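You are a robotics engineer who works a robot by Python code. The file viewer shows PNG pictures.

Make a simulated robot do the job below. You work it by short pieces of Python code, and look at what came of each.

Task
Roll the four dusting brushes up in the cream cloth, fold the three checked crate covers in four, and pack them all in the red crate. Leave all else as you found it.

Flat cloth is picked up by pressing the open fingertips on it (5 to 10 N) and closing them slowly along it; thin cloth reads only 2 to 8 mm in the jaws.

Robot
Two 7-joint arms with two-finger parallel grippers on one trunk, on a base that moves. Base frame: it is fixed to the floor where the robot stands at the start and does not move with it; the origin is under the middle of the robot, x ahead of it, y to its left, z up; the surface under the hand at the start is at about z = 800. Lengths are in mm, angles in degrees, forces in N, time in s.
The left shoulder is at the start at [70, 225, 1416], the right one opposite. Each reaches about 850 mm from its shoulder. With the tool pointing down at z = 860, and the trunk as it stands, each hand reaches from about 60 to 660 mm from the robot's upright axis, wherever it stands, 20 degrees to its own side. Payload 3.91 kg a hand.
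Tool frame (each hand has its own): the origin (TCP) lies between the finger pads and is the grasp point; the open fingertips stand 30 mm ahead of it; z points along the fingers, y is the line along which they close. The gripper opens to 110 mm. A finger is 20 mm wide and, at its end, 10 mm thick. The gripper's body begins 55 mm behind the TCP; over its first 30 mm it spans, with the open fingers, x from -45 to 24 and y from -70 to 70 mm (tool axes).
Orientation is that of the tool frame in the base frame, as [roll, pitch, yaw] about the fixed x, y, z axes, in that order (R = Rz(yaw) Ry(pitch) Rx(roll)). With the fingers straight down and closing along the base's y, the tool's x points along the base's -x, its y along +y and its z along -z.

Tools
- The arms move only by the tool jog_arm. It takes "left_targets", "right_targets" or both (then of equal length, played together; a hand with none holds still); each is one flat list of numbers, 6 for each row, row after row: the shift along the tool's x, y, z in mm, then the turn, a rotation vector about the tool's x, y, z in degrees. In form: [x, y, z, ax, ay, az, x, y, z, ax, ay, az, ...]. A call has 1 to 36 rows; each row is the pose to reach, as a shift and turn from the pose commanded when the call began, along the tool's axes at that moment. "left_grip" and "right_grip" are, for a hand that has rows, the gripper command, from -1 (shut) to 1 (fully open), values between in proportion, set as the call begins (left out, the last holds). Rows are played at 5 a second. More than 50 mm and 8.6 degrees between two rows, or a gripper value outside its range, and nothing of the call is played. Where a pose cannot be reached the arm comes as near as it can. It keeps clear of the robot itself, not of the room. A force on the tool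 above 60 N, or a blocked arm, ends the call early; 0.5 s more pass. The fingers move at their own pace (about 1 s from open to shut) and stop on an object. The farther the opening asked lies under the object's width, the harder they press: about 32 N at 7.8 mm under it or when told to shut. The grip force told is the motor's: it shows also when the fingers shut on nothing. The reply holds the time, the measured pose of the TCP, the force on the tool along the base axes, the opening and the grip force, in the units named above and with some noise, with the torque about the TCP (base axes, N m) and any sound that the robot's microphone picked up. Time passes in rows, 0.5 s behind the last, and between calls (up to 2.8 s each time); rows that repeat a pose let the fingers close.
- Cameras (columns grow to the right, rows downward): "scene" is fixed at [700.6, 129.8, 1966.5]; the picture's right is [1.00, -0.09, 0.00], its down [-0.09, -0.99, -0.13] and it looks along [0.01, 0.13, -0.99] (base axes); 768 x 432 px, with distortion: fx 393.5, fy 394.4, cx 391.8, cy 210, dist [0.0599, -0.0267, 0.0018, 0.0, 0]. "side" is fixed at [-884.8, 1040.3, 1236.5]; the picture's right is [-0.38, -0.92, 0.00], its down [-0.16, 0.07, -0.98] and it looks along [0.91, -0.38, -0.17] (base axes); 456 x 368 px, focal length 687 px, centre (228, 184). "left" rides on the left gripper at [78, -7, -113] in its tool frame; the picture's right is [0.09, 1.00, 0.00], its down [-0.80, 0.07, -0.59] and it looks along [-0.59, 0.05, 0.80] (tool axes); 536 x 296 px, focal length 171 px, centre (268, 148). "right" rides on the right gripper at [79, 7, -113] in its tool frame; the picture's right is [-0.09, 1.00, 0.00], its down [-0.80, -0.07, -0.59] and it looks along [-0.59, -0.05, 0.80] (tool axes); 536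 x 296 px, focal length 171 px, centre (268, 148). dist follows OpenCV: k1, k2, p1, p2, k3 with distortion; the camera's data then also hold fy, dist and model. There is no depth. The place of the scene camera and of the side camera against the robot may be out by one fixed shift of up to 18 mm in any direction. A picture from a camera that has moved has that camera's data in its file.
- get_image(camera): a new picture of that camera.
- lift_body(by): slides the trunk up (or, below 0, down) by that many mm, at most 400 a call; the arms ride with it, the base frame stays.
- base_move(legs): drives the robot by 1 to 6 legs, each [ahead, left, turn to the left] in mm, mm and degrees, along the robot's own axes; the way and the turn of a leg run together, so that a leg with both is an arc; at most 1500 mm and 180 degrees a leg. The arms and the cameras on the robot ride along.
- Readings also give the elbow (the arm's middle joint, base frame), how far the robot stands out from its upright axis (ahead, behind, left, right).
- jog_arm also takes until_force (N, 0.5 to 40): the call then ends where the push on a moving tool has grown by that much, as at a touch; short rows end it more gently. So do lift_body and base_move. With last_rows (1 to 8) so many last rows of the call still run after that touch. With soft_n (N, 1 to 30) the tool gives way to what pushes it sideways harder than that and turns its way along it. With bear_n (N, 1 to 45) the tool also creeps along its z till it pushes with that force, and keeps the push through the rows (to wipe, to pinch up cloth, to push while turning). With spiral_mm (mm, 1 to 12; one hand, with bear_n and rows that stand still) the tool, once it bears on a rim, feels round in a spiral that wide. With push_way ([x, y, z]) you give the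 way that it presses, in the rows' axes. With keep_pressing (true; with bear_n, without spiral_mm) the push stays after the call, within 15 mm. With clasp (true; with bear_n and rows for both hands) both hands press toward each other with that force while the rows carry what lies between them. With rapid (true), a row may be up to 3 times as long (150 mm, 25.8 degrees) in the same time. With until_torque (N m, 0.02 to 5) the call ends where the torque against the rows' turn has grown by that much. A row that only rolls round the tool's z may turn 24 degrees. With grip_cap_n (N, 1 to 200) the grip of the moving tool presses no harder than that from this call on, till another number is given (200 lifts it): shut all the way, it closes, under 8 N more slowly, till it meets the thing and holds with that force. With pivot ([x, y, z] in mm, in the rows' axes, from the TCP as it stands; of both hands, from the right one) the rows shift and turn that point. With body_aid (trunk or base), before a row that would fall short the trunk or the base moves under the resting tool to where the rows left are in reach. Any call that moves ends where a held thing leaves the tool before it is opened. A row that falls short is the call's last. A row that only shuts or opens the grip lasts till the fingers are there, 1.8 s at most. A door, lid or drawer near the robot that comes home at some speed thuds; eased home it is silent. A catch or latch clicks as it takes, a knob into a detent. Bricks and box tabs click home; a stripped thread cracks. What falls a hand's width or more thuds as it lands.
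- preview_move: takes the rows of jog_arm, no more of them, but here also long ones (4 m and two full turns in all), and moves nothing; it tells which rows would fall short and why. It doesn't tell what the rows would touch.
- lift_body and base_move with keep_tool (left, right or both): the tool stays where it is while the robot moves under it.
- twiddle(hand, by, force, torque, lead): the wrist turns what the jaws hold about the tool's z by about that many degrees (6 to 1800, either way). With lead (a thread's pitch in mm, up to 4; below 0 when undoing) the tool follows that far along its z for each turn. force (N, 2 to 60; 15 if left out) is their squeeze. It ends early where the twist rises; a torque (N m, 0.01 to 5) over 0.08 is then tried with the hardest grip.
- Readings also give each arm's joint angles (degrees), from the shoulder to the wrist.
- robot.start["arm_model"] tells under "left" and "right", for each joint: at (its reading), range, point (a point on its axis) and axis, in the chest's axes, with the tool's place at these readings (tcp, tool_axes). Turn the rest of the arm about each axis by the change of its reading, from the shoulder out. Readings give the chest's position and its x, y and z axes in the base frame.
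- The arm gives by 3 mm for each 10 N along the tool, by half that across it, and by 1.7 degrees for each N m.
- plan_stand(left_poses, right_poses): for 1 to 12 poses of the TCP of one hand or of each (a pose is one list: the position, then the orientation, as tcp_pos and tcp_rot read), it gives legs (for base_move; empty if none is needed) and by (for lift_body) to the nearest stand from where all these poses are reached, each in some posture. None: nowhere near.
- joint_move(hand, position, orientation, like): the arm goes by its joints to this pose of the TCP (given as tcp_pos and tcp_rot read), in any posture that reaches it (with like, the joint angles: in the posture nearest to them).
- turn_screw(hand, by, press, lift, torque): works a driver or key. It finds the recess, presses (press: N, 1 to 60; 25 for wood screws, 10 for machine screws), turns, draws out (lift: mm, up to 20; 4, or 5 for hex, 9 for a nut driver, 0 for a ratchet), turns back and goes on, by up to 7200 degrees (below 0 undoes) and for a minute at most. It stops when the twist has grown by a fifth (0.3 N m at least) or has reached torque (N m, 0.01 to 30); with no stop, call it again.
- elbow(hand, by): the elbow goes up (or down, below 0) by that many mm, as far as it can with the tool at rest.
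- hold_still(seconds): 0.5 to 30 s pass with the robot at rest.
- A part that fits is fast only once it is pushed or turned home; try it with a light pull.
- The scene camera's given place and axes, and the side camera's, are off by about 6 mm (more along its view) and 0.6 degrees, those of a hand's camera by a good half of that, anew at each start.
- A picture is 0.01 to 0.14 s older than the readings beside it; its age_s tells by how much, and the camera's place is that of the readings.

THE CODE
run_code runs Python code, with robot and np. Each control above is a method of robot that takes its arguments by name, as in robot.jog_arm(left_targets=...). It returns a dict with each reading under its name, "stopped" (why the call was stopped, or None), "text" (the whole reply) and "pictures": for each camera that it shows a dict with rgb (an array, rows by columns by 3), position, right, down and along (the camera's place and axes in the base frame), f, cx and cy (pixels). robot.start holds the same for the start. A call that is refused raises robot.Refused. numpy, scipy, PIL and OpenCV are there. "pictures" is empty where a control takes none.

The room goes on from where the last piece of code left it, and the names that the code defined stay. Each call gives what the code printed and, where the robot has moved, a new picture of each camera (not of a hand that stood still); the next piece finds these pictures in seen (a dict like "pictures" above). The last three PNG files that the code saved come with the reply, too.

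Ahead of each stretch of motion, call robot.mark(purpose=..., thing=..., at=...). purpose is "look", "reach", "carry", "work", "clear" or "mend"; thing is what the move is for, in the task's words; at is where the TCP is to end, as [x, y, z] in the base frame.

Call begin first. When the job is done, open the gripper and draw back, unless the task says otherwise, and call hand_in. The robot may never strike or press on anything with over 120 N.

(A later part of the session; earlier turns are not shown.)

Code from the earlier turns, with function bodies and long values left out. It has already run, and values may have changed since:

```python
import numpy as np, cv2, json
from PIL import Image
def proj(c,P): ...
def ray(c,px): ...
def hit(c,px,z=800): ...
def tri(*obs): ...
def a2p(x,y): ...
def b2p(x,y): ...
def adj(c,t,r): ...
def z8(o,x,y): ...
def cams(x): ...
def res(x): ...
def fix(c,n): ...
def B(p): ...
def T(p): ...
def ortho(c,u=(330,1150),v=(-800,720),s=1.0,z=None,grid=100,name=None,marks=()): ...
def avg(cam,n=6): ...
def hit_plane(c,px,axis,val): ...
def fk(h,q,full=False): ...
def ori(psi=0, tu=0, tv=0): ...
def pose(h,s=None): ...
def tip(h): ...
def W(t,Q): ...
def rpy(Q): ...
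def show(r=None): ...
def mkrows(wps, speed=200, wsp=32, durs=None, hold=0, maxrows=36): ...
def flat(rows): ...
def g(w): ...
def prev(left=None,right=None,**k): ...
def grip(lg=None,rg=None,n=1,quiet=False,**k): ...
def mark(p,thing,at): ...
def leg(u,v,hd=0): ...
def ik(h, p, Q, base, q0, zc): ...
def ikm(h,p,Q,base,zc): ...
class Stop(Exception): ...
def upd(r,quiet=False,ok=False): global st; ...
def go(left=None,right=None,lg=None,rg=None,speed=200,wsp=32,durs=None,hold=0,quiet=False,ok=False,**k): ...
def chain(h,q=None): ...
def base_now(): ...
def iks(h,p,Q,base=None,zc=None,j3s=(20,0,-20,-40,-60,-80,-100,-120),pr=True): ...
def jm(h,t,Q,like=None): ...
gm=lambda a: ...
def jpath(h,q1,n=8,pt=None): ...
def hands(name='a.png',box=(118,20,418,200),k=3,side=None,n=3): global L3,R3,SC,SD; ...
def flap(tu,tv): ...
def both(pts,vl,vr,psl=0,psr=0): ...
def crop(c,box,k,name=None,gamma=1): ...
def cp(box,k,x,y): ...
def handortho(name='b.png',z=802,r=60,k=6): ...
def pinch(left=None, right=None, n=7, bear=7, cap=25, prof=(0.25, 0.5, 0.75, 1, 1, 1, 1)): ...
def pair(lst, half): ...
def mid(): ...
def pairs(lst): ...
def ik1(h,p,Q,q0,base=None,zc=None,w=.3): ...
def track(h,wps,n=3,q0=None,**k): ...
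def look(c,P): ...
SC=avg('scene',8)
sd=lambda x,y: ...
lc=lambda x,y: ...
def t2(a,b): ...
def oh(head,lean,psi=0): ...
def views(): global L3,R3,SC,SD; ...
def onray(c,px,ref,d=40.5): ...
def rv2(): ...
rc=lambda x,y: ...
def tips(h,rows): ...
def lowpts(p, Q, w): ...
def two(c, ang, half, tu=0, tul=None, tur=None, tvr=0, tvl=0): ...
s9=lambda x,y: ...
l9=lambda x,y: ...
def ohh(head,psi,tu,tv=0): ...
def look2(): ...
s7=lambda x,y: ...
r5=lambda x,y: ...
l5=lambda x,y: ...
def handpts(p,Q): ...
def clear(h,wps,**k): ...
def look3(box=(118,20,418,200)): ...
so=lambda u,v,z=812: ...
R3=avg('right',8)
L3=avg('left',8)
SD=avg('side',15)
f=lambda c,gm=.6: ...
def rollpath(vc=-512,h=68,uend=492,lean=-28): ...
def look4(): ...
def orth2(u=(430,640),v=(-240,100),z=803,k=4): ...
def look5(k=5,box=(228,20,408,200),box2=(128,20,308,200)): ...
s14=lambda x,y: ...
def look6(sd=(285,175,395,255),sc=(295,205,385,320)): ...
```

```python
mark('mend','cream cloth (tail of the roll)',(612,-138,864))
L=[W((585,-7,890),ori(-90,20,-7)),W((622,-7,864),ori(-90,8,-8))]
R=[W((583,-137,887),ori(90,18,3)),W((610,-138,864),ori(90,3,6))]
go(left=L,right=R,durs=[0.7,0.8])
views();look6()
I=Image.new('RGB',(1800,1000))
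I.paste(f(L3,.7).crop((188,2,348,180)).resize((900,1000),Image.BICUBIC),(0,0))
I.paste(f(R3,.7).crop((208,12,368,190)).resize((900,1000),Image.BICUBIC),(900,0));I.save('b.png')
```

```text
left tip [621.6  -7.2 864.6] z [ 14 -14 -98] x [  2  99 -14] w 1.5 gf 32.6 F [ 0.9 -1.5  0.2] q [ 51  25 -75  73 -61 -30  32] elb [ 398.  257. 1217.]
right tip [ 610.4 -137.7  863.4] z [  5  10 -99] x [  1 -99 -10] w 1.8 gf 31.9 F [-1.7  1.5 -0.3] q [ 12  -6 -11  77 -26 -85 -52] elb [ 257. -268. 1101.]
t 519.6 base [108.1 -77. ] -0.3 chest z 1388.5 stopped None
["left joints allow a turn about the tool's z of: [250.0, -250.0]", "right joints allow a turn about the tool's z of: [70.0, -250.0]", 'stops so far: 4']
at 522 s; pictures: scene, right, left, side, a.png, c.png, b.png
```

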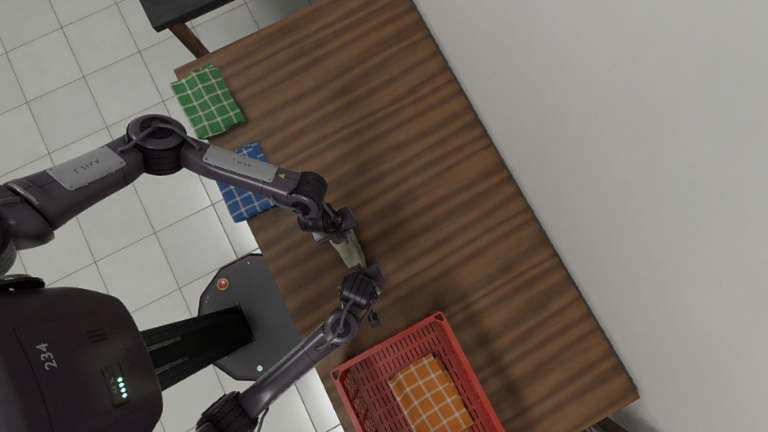

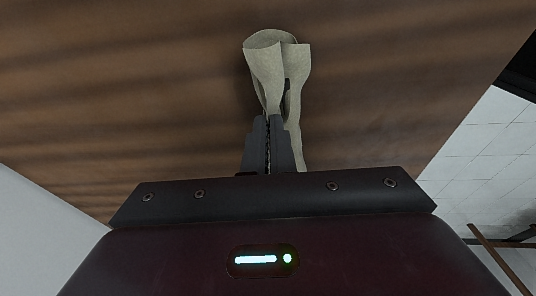

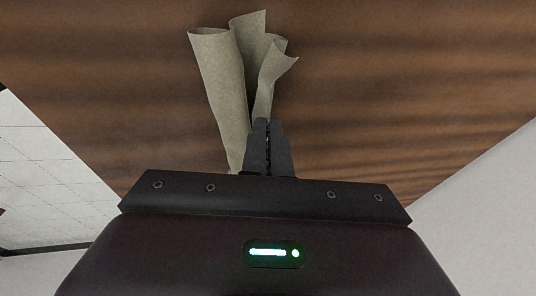

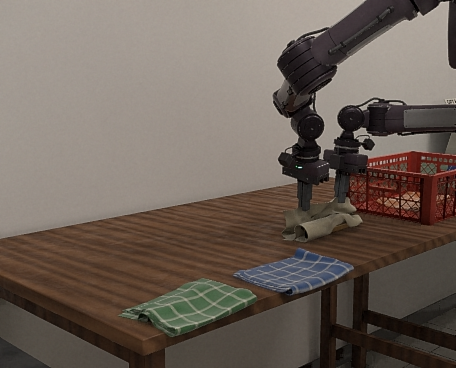

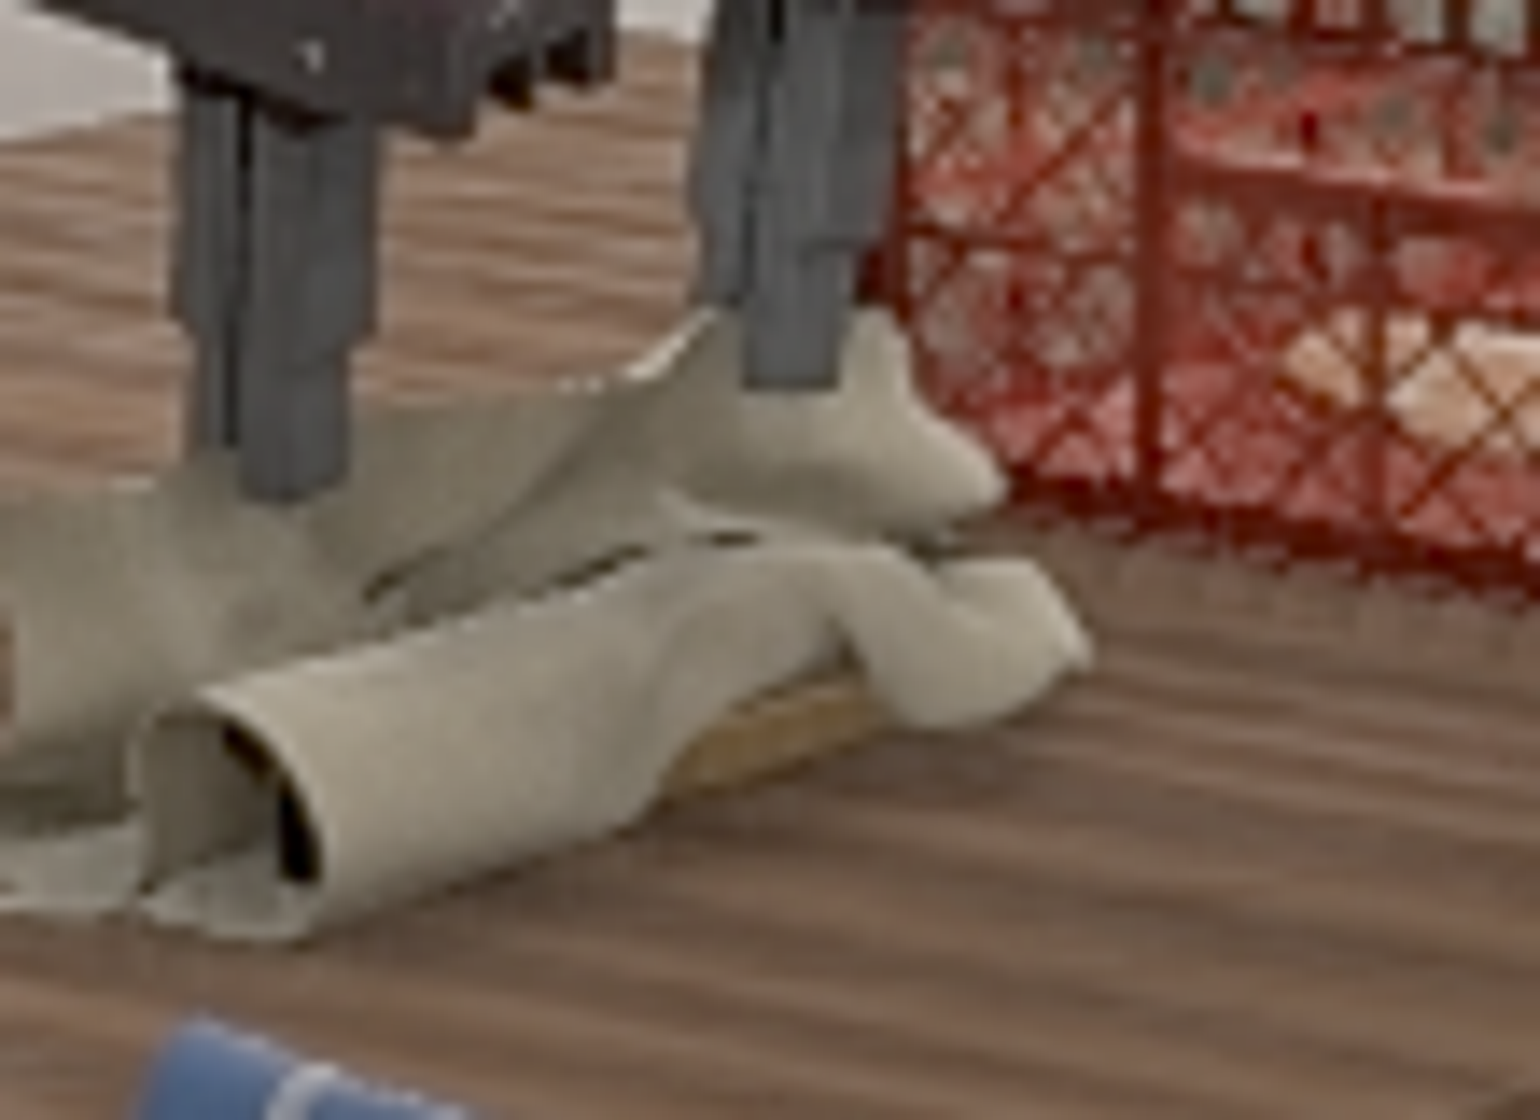

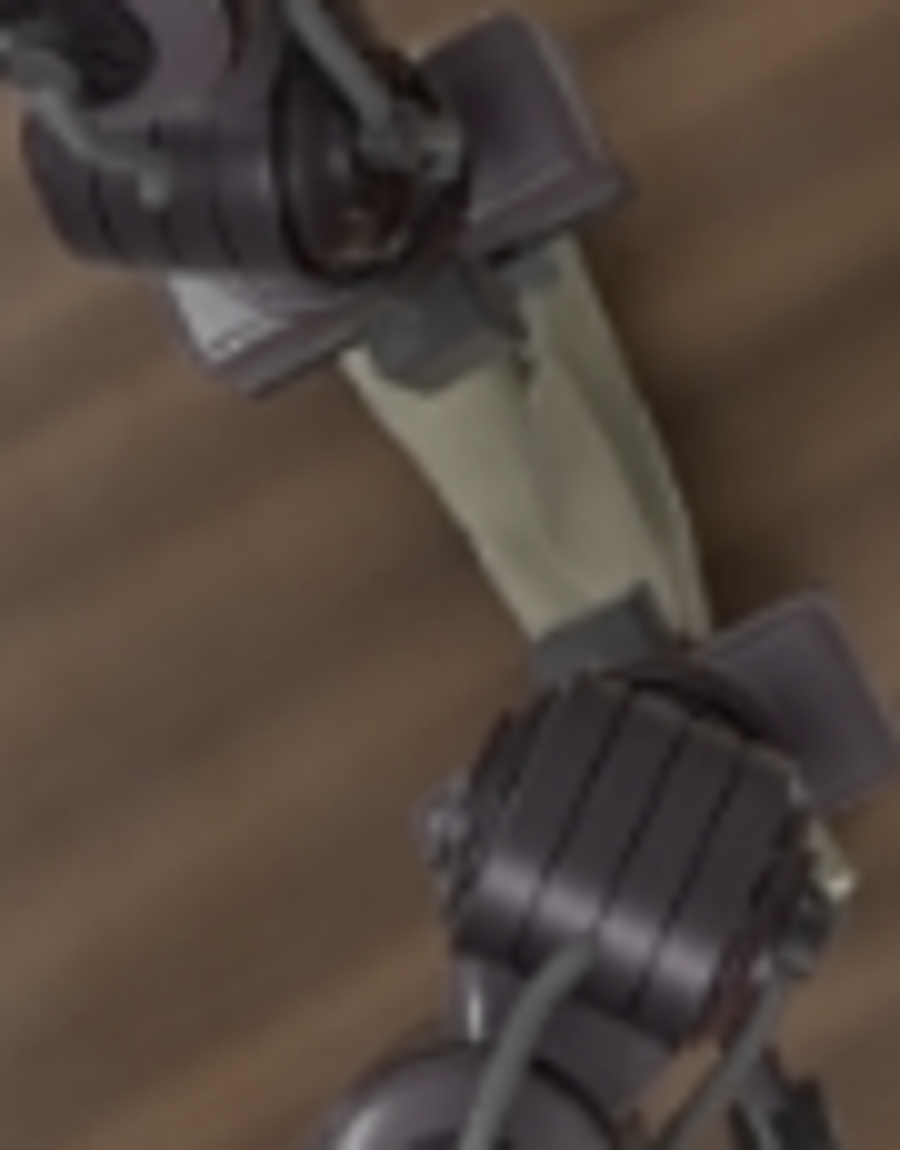

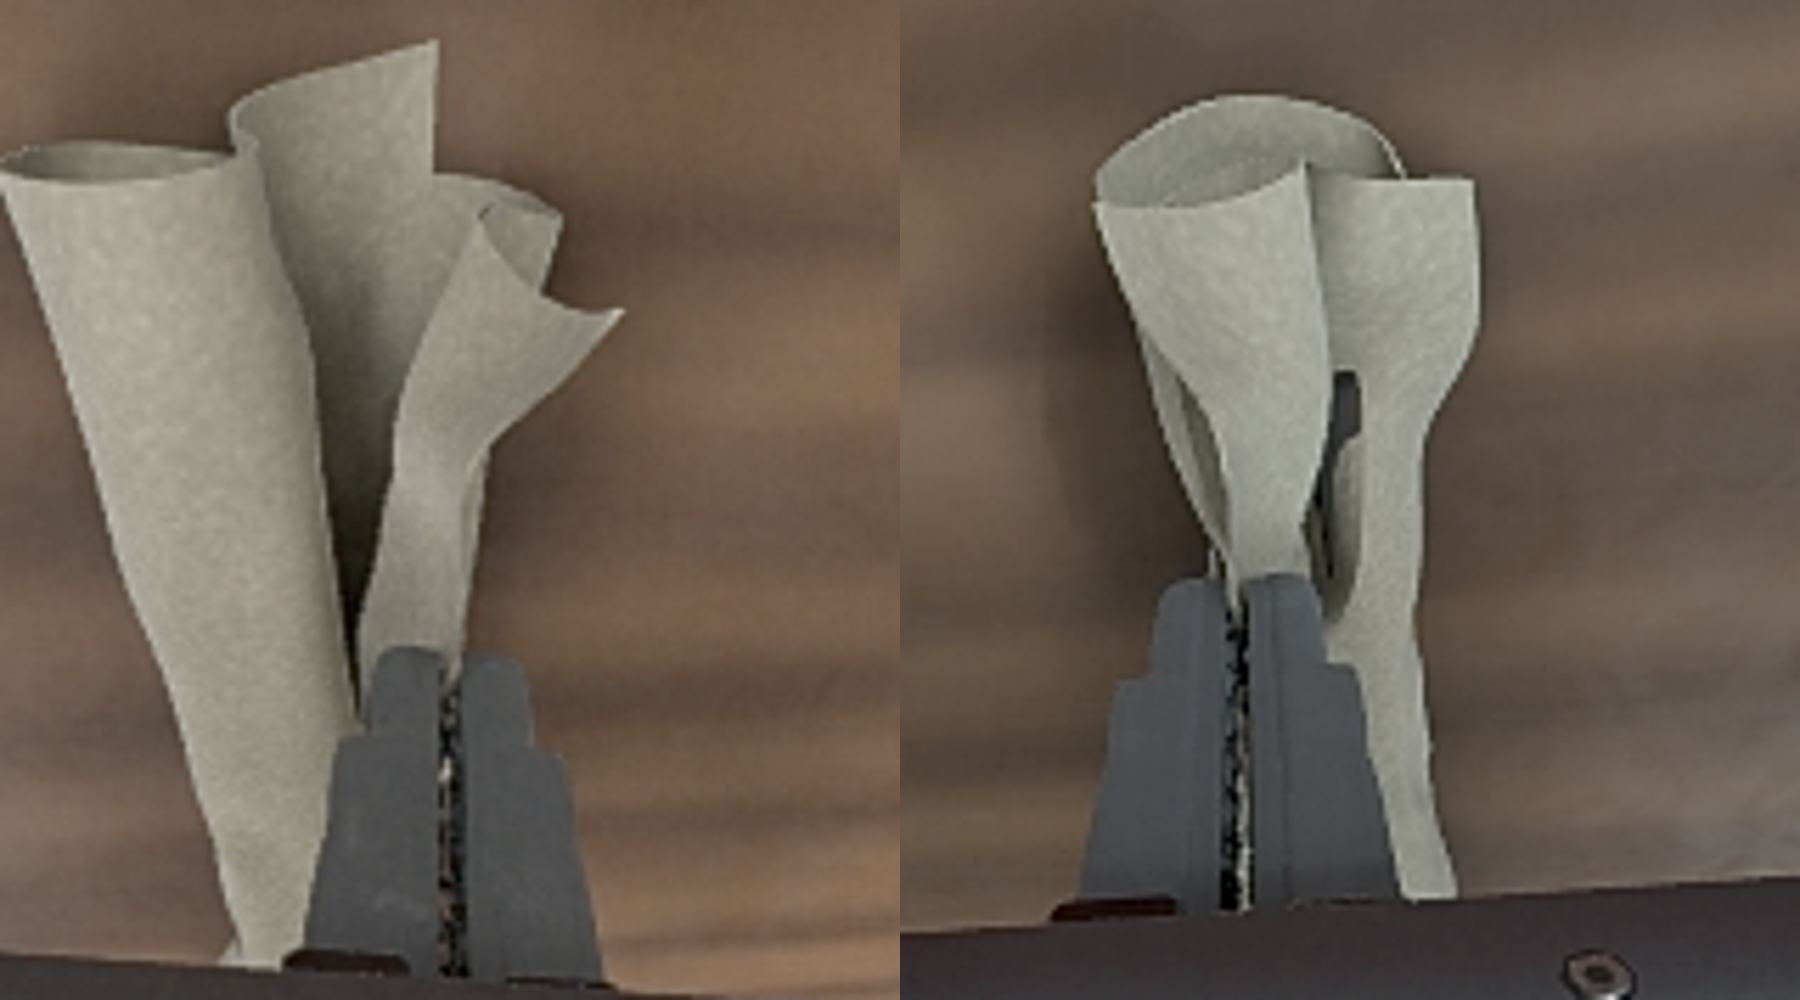

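```python
sd=lambda x,y:(285+x/14-.5,175+y/14-.5)
rr=lambda x,y:((x-900)/5.625+208-.5,y/5.625+12-.5)
ll=lambda x,y:(x/5.625+188-.5,y/5.625+2-.5)
print('head end',t2((R3,rr(1345,378)),(SD,sd(925,550))))
print('tube right end top',t2((R3,rr(1470,182)),(SD,sd(1060,600))))
print('tube left end near',t2((L3,ll(3,170)),(SD,sd(315,840))))
print('tube left end top',t2((L3,ll(130,183)),(SD,sd(215,700))))
for x,y in ((670,790),(770,735),(880,705)):
    print('handle',np.round(T(hit(SD,sd(x,y),808))))
for u in (580,590,600):
    print(u,[np.round(hit_plane(SD,sd(*p),0,u)) for p in ((480,615),(600,575),(700,548),(800,545),(880,550))])
I=Image.new('RGB',(1600,1280))
I.paste(ortho(SC,(540,680),(-230,90),5,z=835,grid=20),(0,0))
I.paste(ortho(L3,(540,655),(-230,90),5,z=830,grid=20),(0,705))
I.save('a.png')
crop(R3,(250,25,325,180),8,'b.png',gamma=.65)
```

```text
head end (array([ 593., -168.,  831.]), array([0.4, 0.4]))
tube right end top (array([ 575., -191.,  821.]), array([3.4, 3.4]))
tube left end near (array([557.,  56., 822.]), array([0.6, 0.6]))
tube left end top (array([576.,  60., 843.]), array([0.1, 0.1]))
handle [570. -60. 808.]
handle [ 583. -107.  808.]
handle [ 583. -140.  808.]
580 [array([580., -17., 845.]), array([580., -51., 847.]), array([580., -80., 847.]), array([ 580., -110.,  843.]), array([ 580., -135.,  839.])]
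590 [array([590., -30., 842.]), array([590., -64., 843.]), array([590., -94., 844.]), array([ 590., -124.,  840.]), array([ 590., -149.,  835.])]
600 [array([600., -43., 838.]), array([600., -77., 840.]), array([ 600., -107.,  840.]), array([ 600., -138.,  836.]), array([ 600., -163.,  831.])]
at 522 s; pictures: a.png, b.png
```

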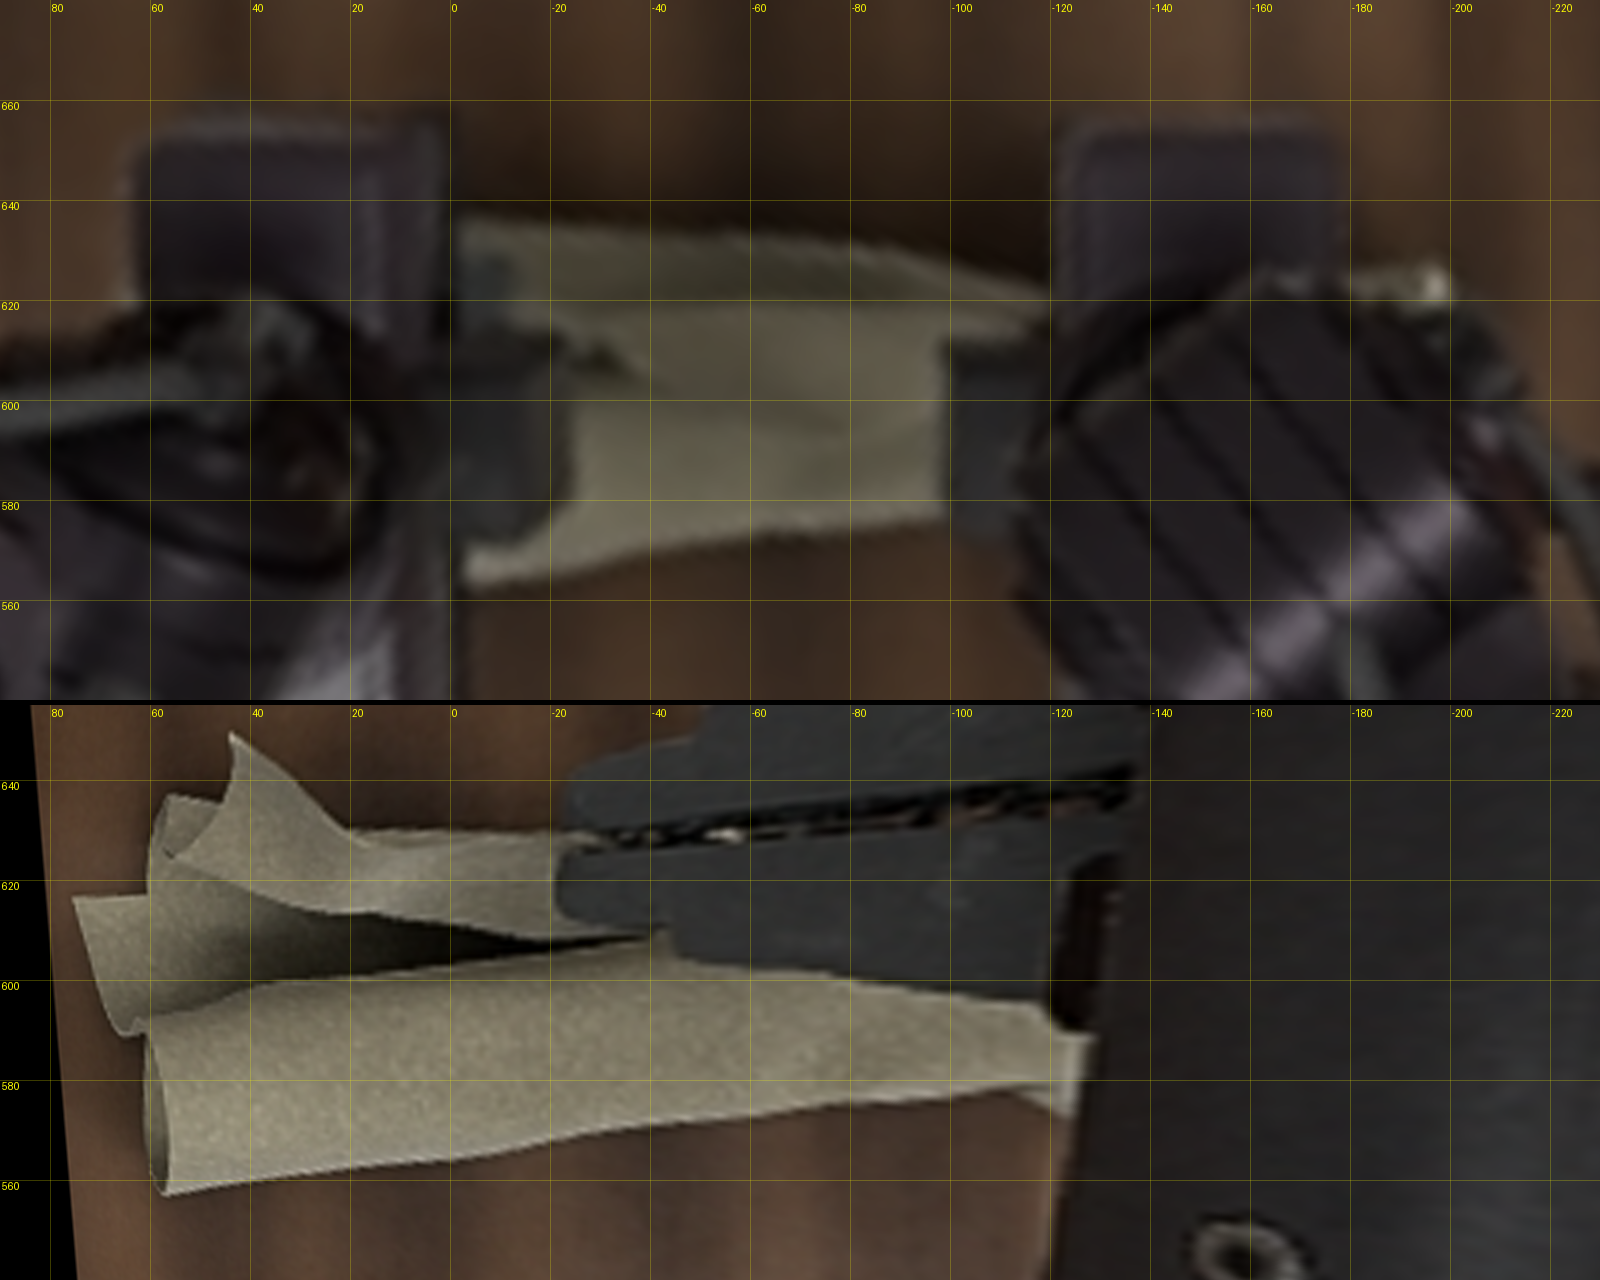

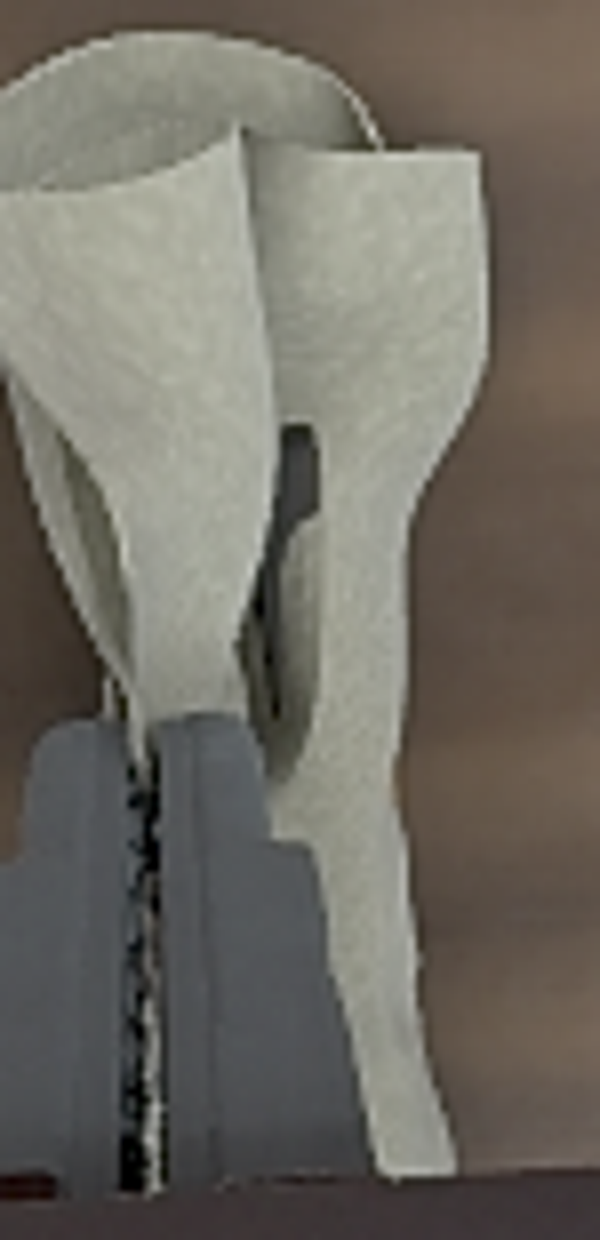

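```python
mark('mend','cream cloth (tail of the roll)',(668,-10,832))
L=[W((648,-9,852),ori(-90,12,-9)),W((668,-10,832),ori(-90,16,-10))]
R=[W((626,-138,860),ori(90,5,9)),W((640,-139,853),ori(90,7,12))]
go(left=L,right=R,durs=[0.4,0.5],quiet=True)
mark('mend','brushes in the roll (hold the bundle down)',(586,-88,868))
L=[W((668,-10,836),ori(-90,16,-10)),W((660,-14,868),ori(-90,15,-14)),W((610,-50,885),ori(-90,12,-26)),W((586,-82,868),ori(-90,10,-35))]
go(left=L,lg=11,durs=[0.6,0.4,0.6,0.6])
def look7(sd=(265,175,385,255)):
    views();look6(sd)
    I=Image.new('RGB',(1800,1000))
    I.paste(f(L3,.7).crop((188,2,348,180)).resize((900,1000),Image.BICUBIC),(0,0))
    I.paste(f(R3,.7).crop((208,12,368,190)).resize((900,1000),Image.BICUBIC),(900,0));I.save('b.png')
look7()
```

```text
left tip [585.5 -81.9 868.5] z [ 14 -57 -81] x [ 10  82 -56] w 11.7 gf 0.0 F [ 4.6 -1.  -0.9] q [ 41  32 -73  81 -42 -10  21] elb [ 356.  289. 1193.]
right tip [ 640.2 -138.3  853.9] z [ 12  21 -97] x [  2 -98 -20] w 1.8 gf 31.8 F [-0.9  1.8  0.9] q [ 14  -6  -6  72 -28 -77 -55] elb [ 268. -266. 1105.]
t 526.6 base [108.2 -77. ] -0.3 chest z 1388.7 stopped None
["left joints allow a turn about the tool's z of: [240.0, -200.0]", 'stops so far: 4']
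at 527 s; pictures: scene, right, left, side, a.png, c.png, b.png
```

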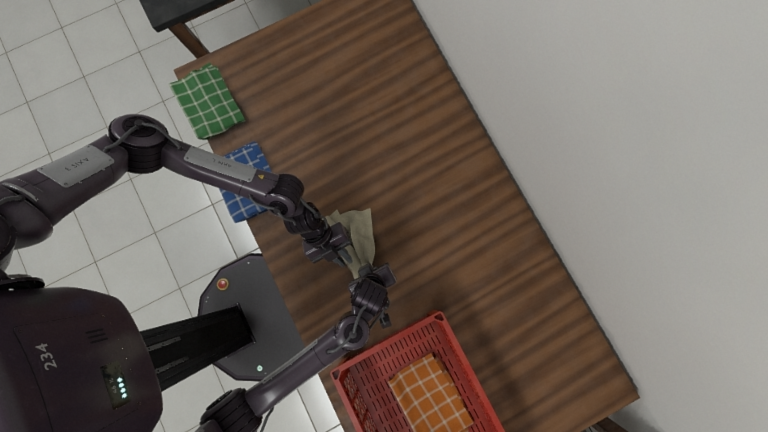

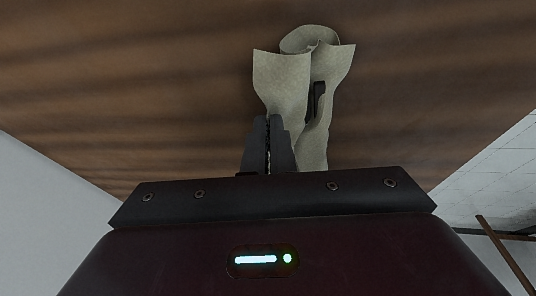

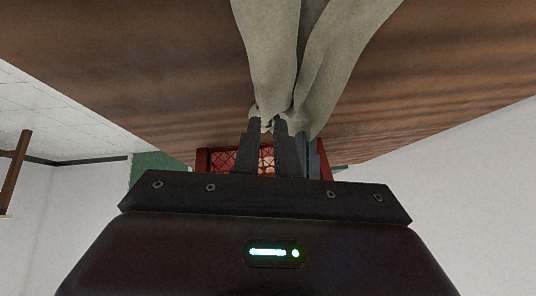

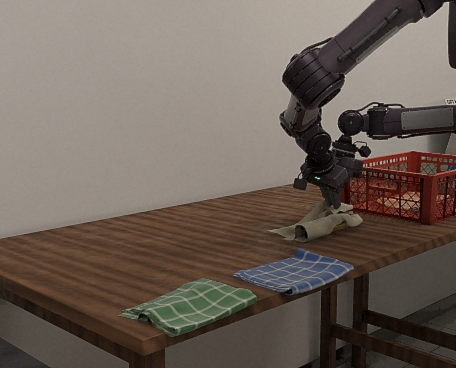

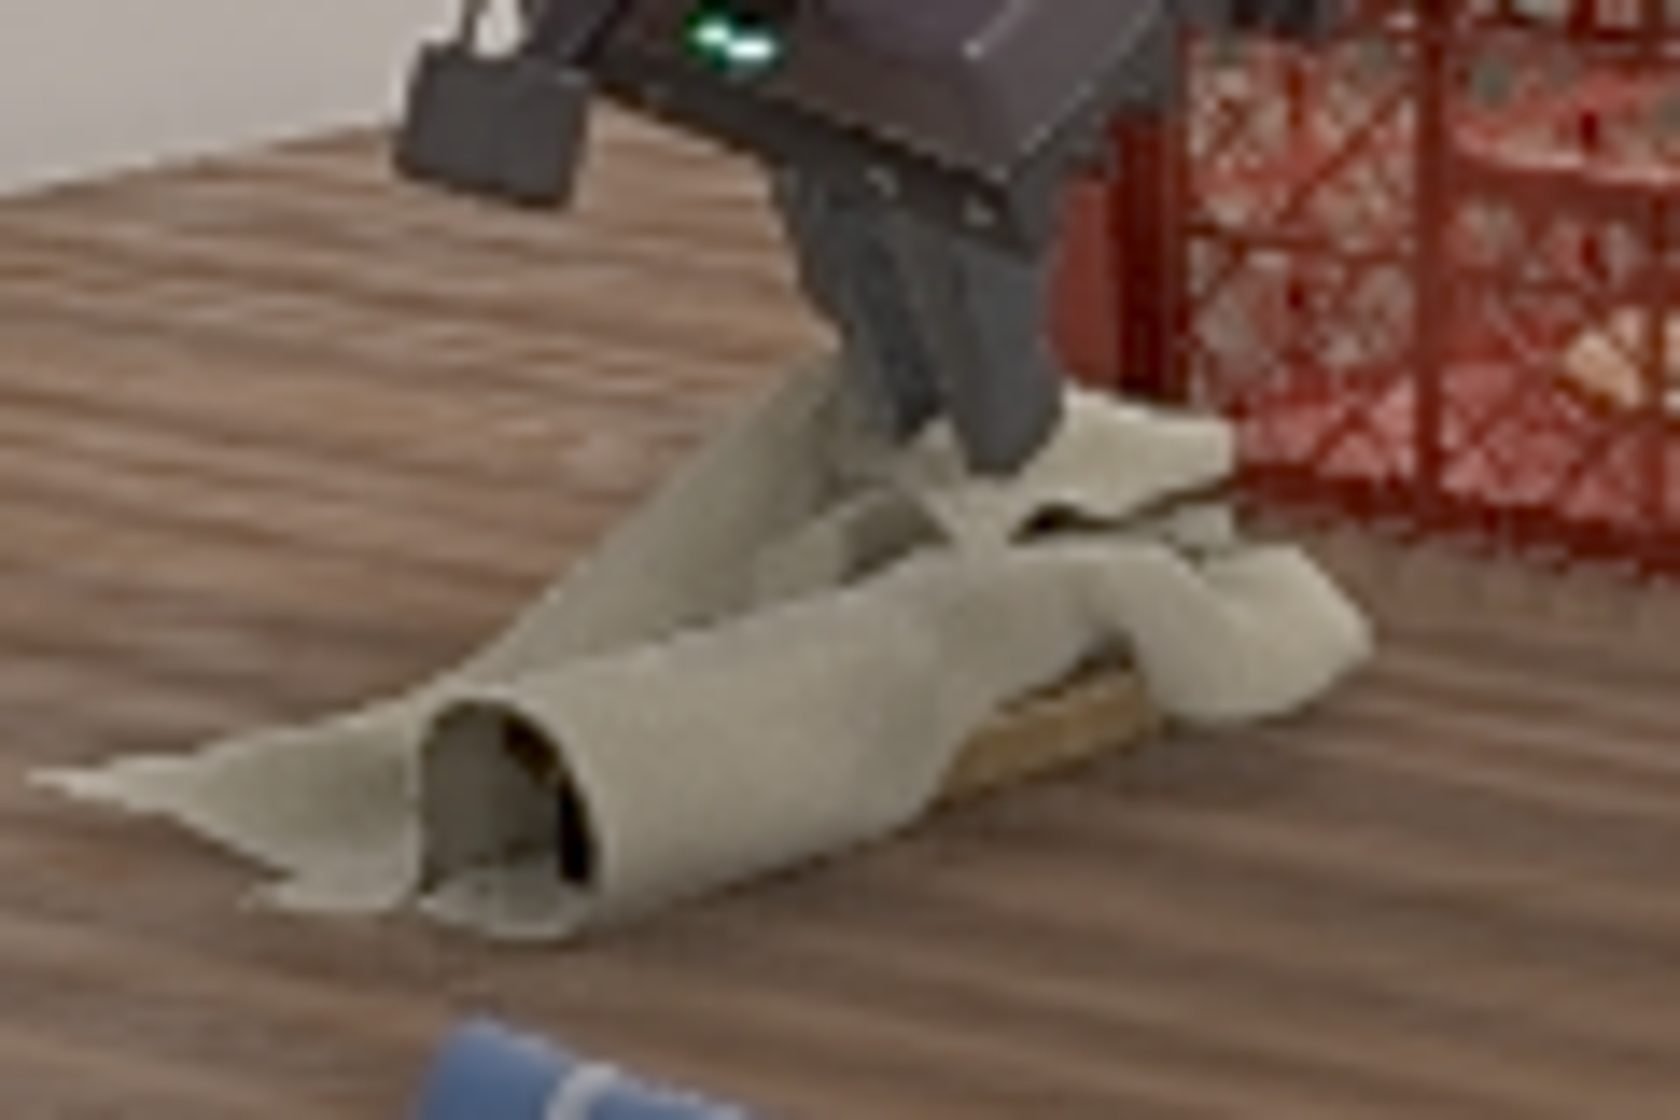

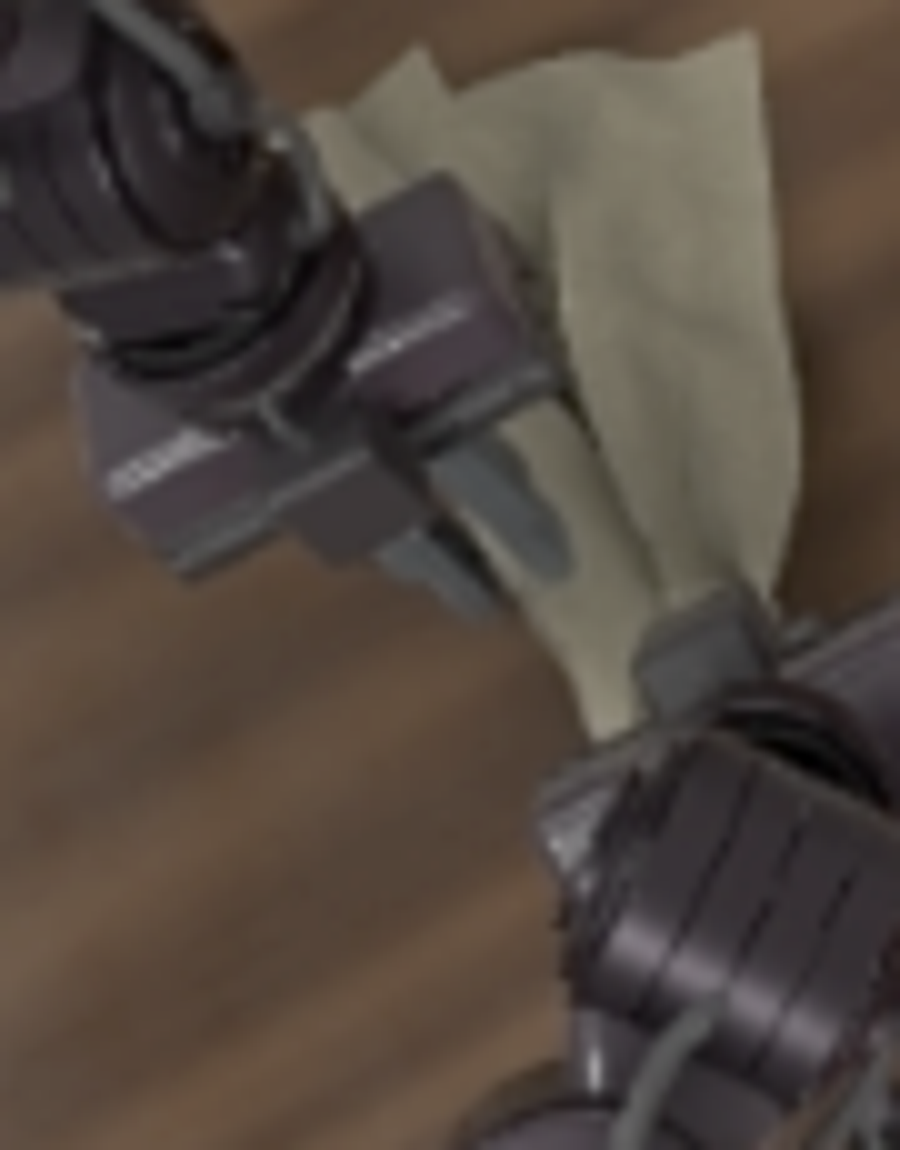

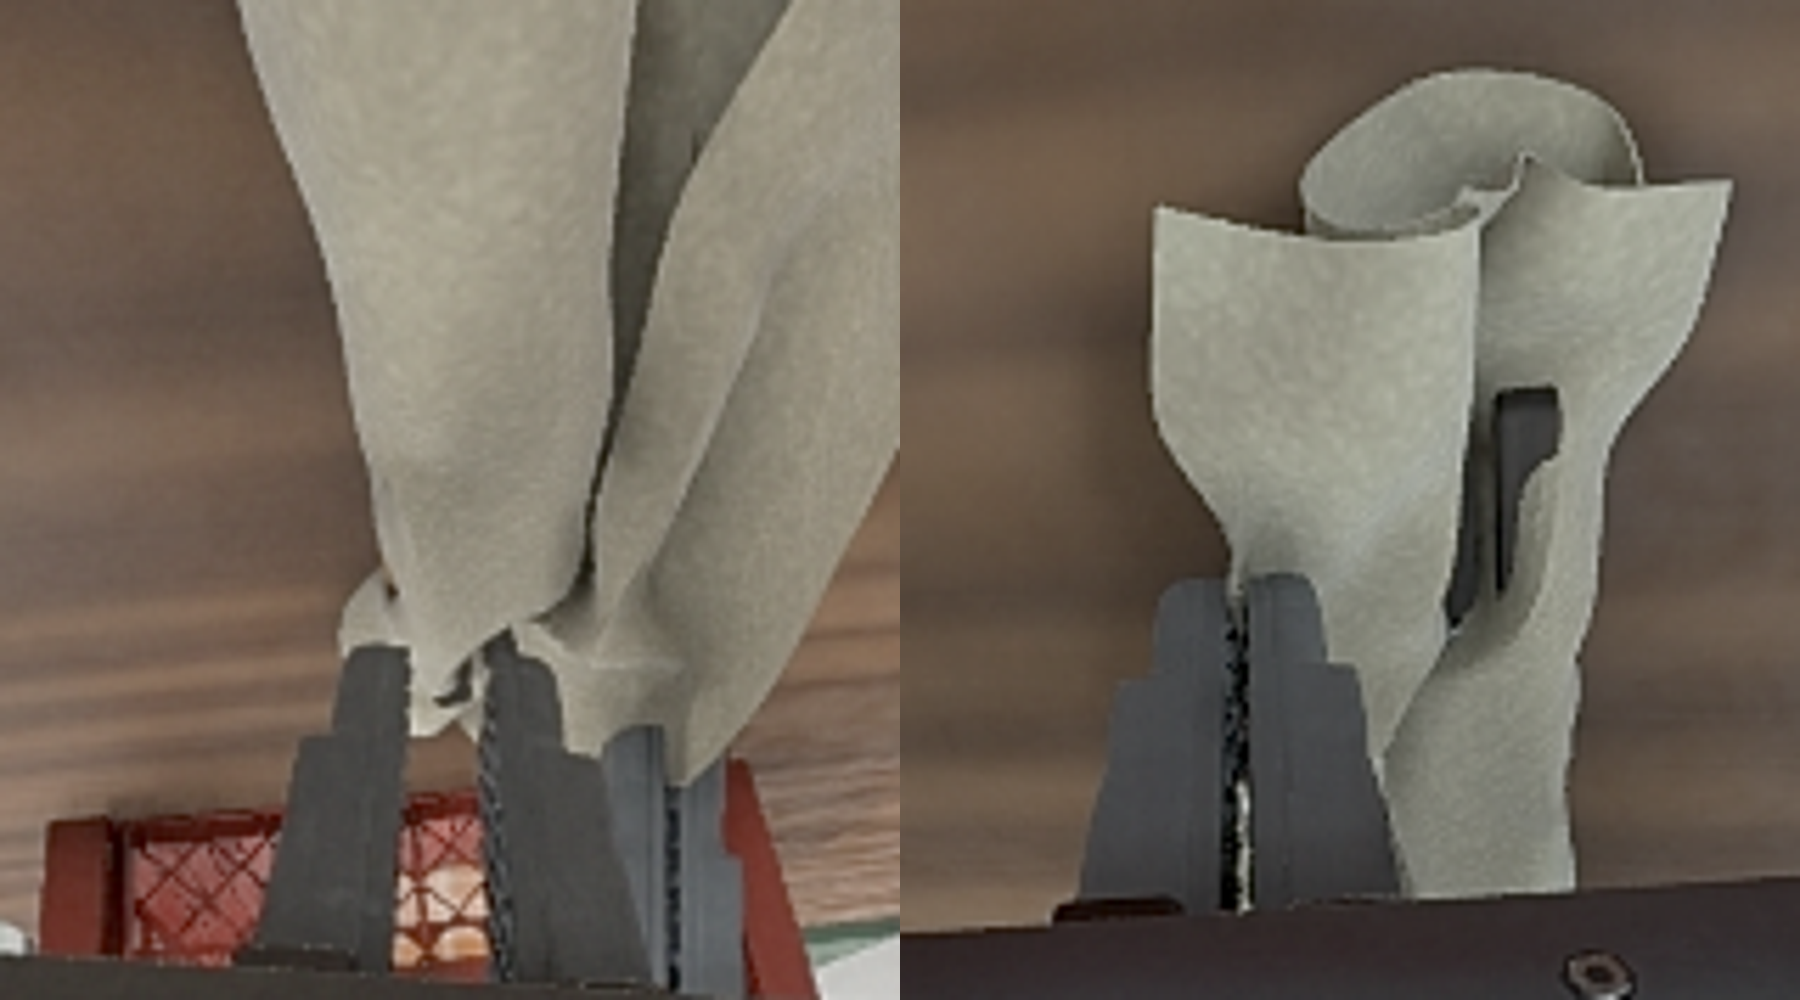

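```python
mark('mend','brushes in the roll (hold the bundle down)',(595,-106,841))
go(left=[W((592,-98,856),ori(-90,8,-35)),W((595,-106,841),ori(-90,6,-35))],
   right=[W((630,-141,864),ori(90,4,14)),W((618,-143,875),ori(90,2,15))],durs=[0.5,0.6],hold=2)
look7()
```

```text
left tip [ 594.8 -105.8  841.3] z [  9 -57 -81] x [  6  82 -57] w 10.8 gf 0.1 F [4.5 0.  0.5] q [ 43  24 -74  69 -44  -8  20] elb [ 372.  250. 1184.]
right tip [ 618.  -143.8  874.7] z [  4  26 -96] x [  1 -96 -26] w 1.8 gf 32.0 F [ 1.3  1.4 -1. ] q [ 15 -10   5  74 -52 -84 -41] elb [ 272. -253. 1108.]
t 529.0 base [108.2 -77. ] -0.3 chest z 1387.8 stopped None
["left joints allow a turn about the tool's z of: [240.0, -210.0]", "right joints allow a turn about the tool's z of: [0.0, -240.0]", 'stops so far: 4']
at 529 s; pictures: scene, right, left, side, a.png, c.png, b.png
```

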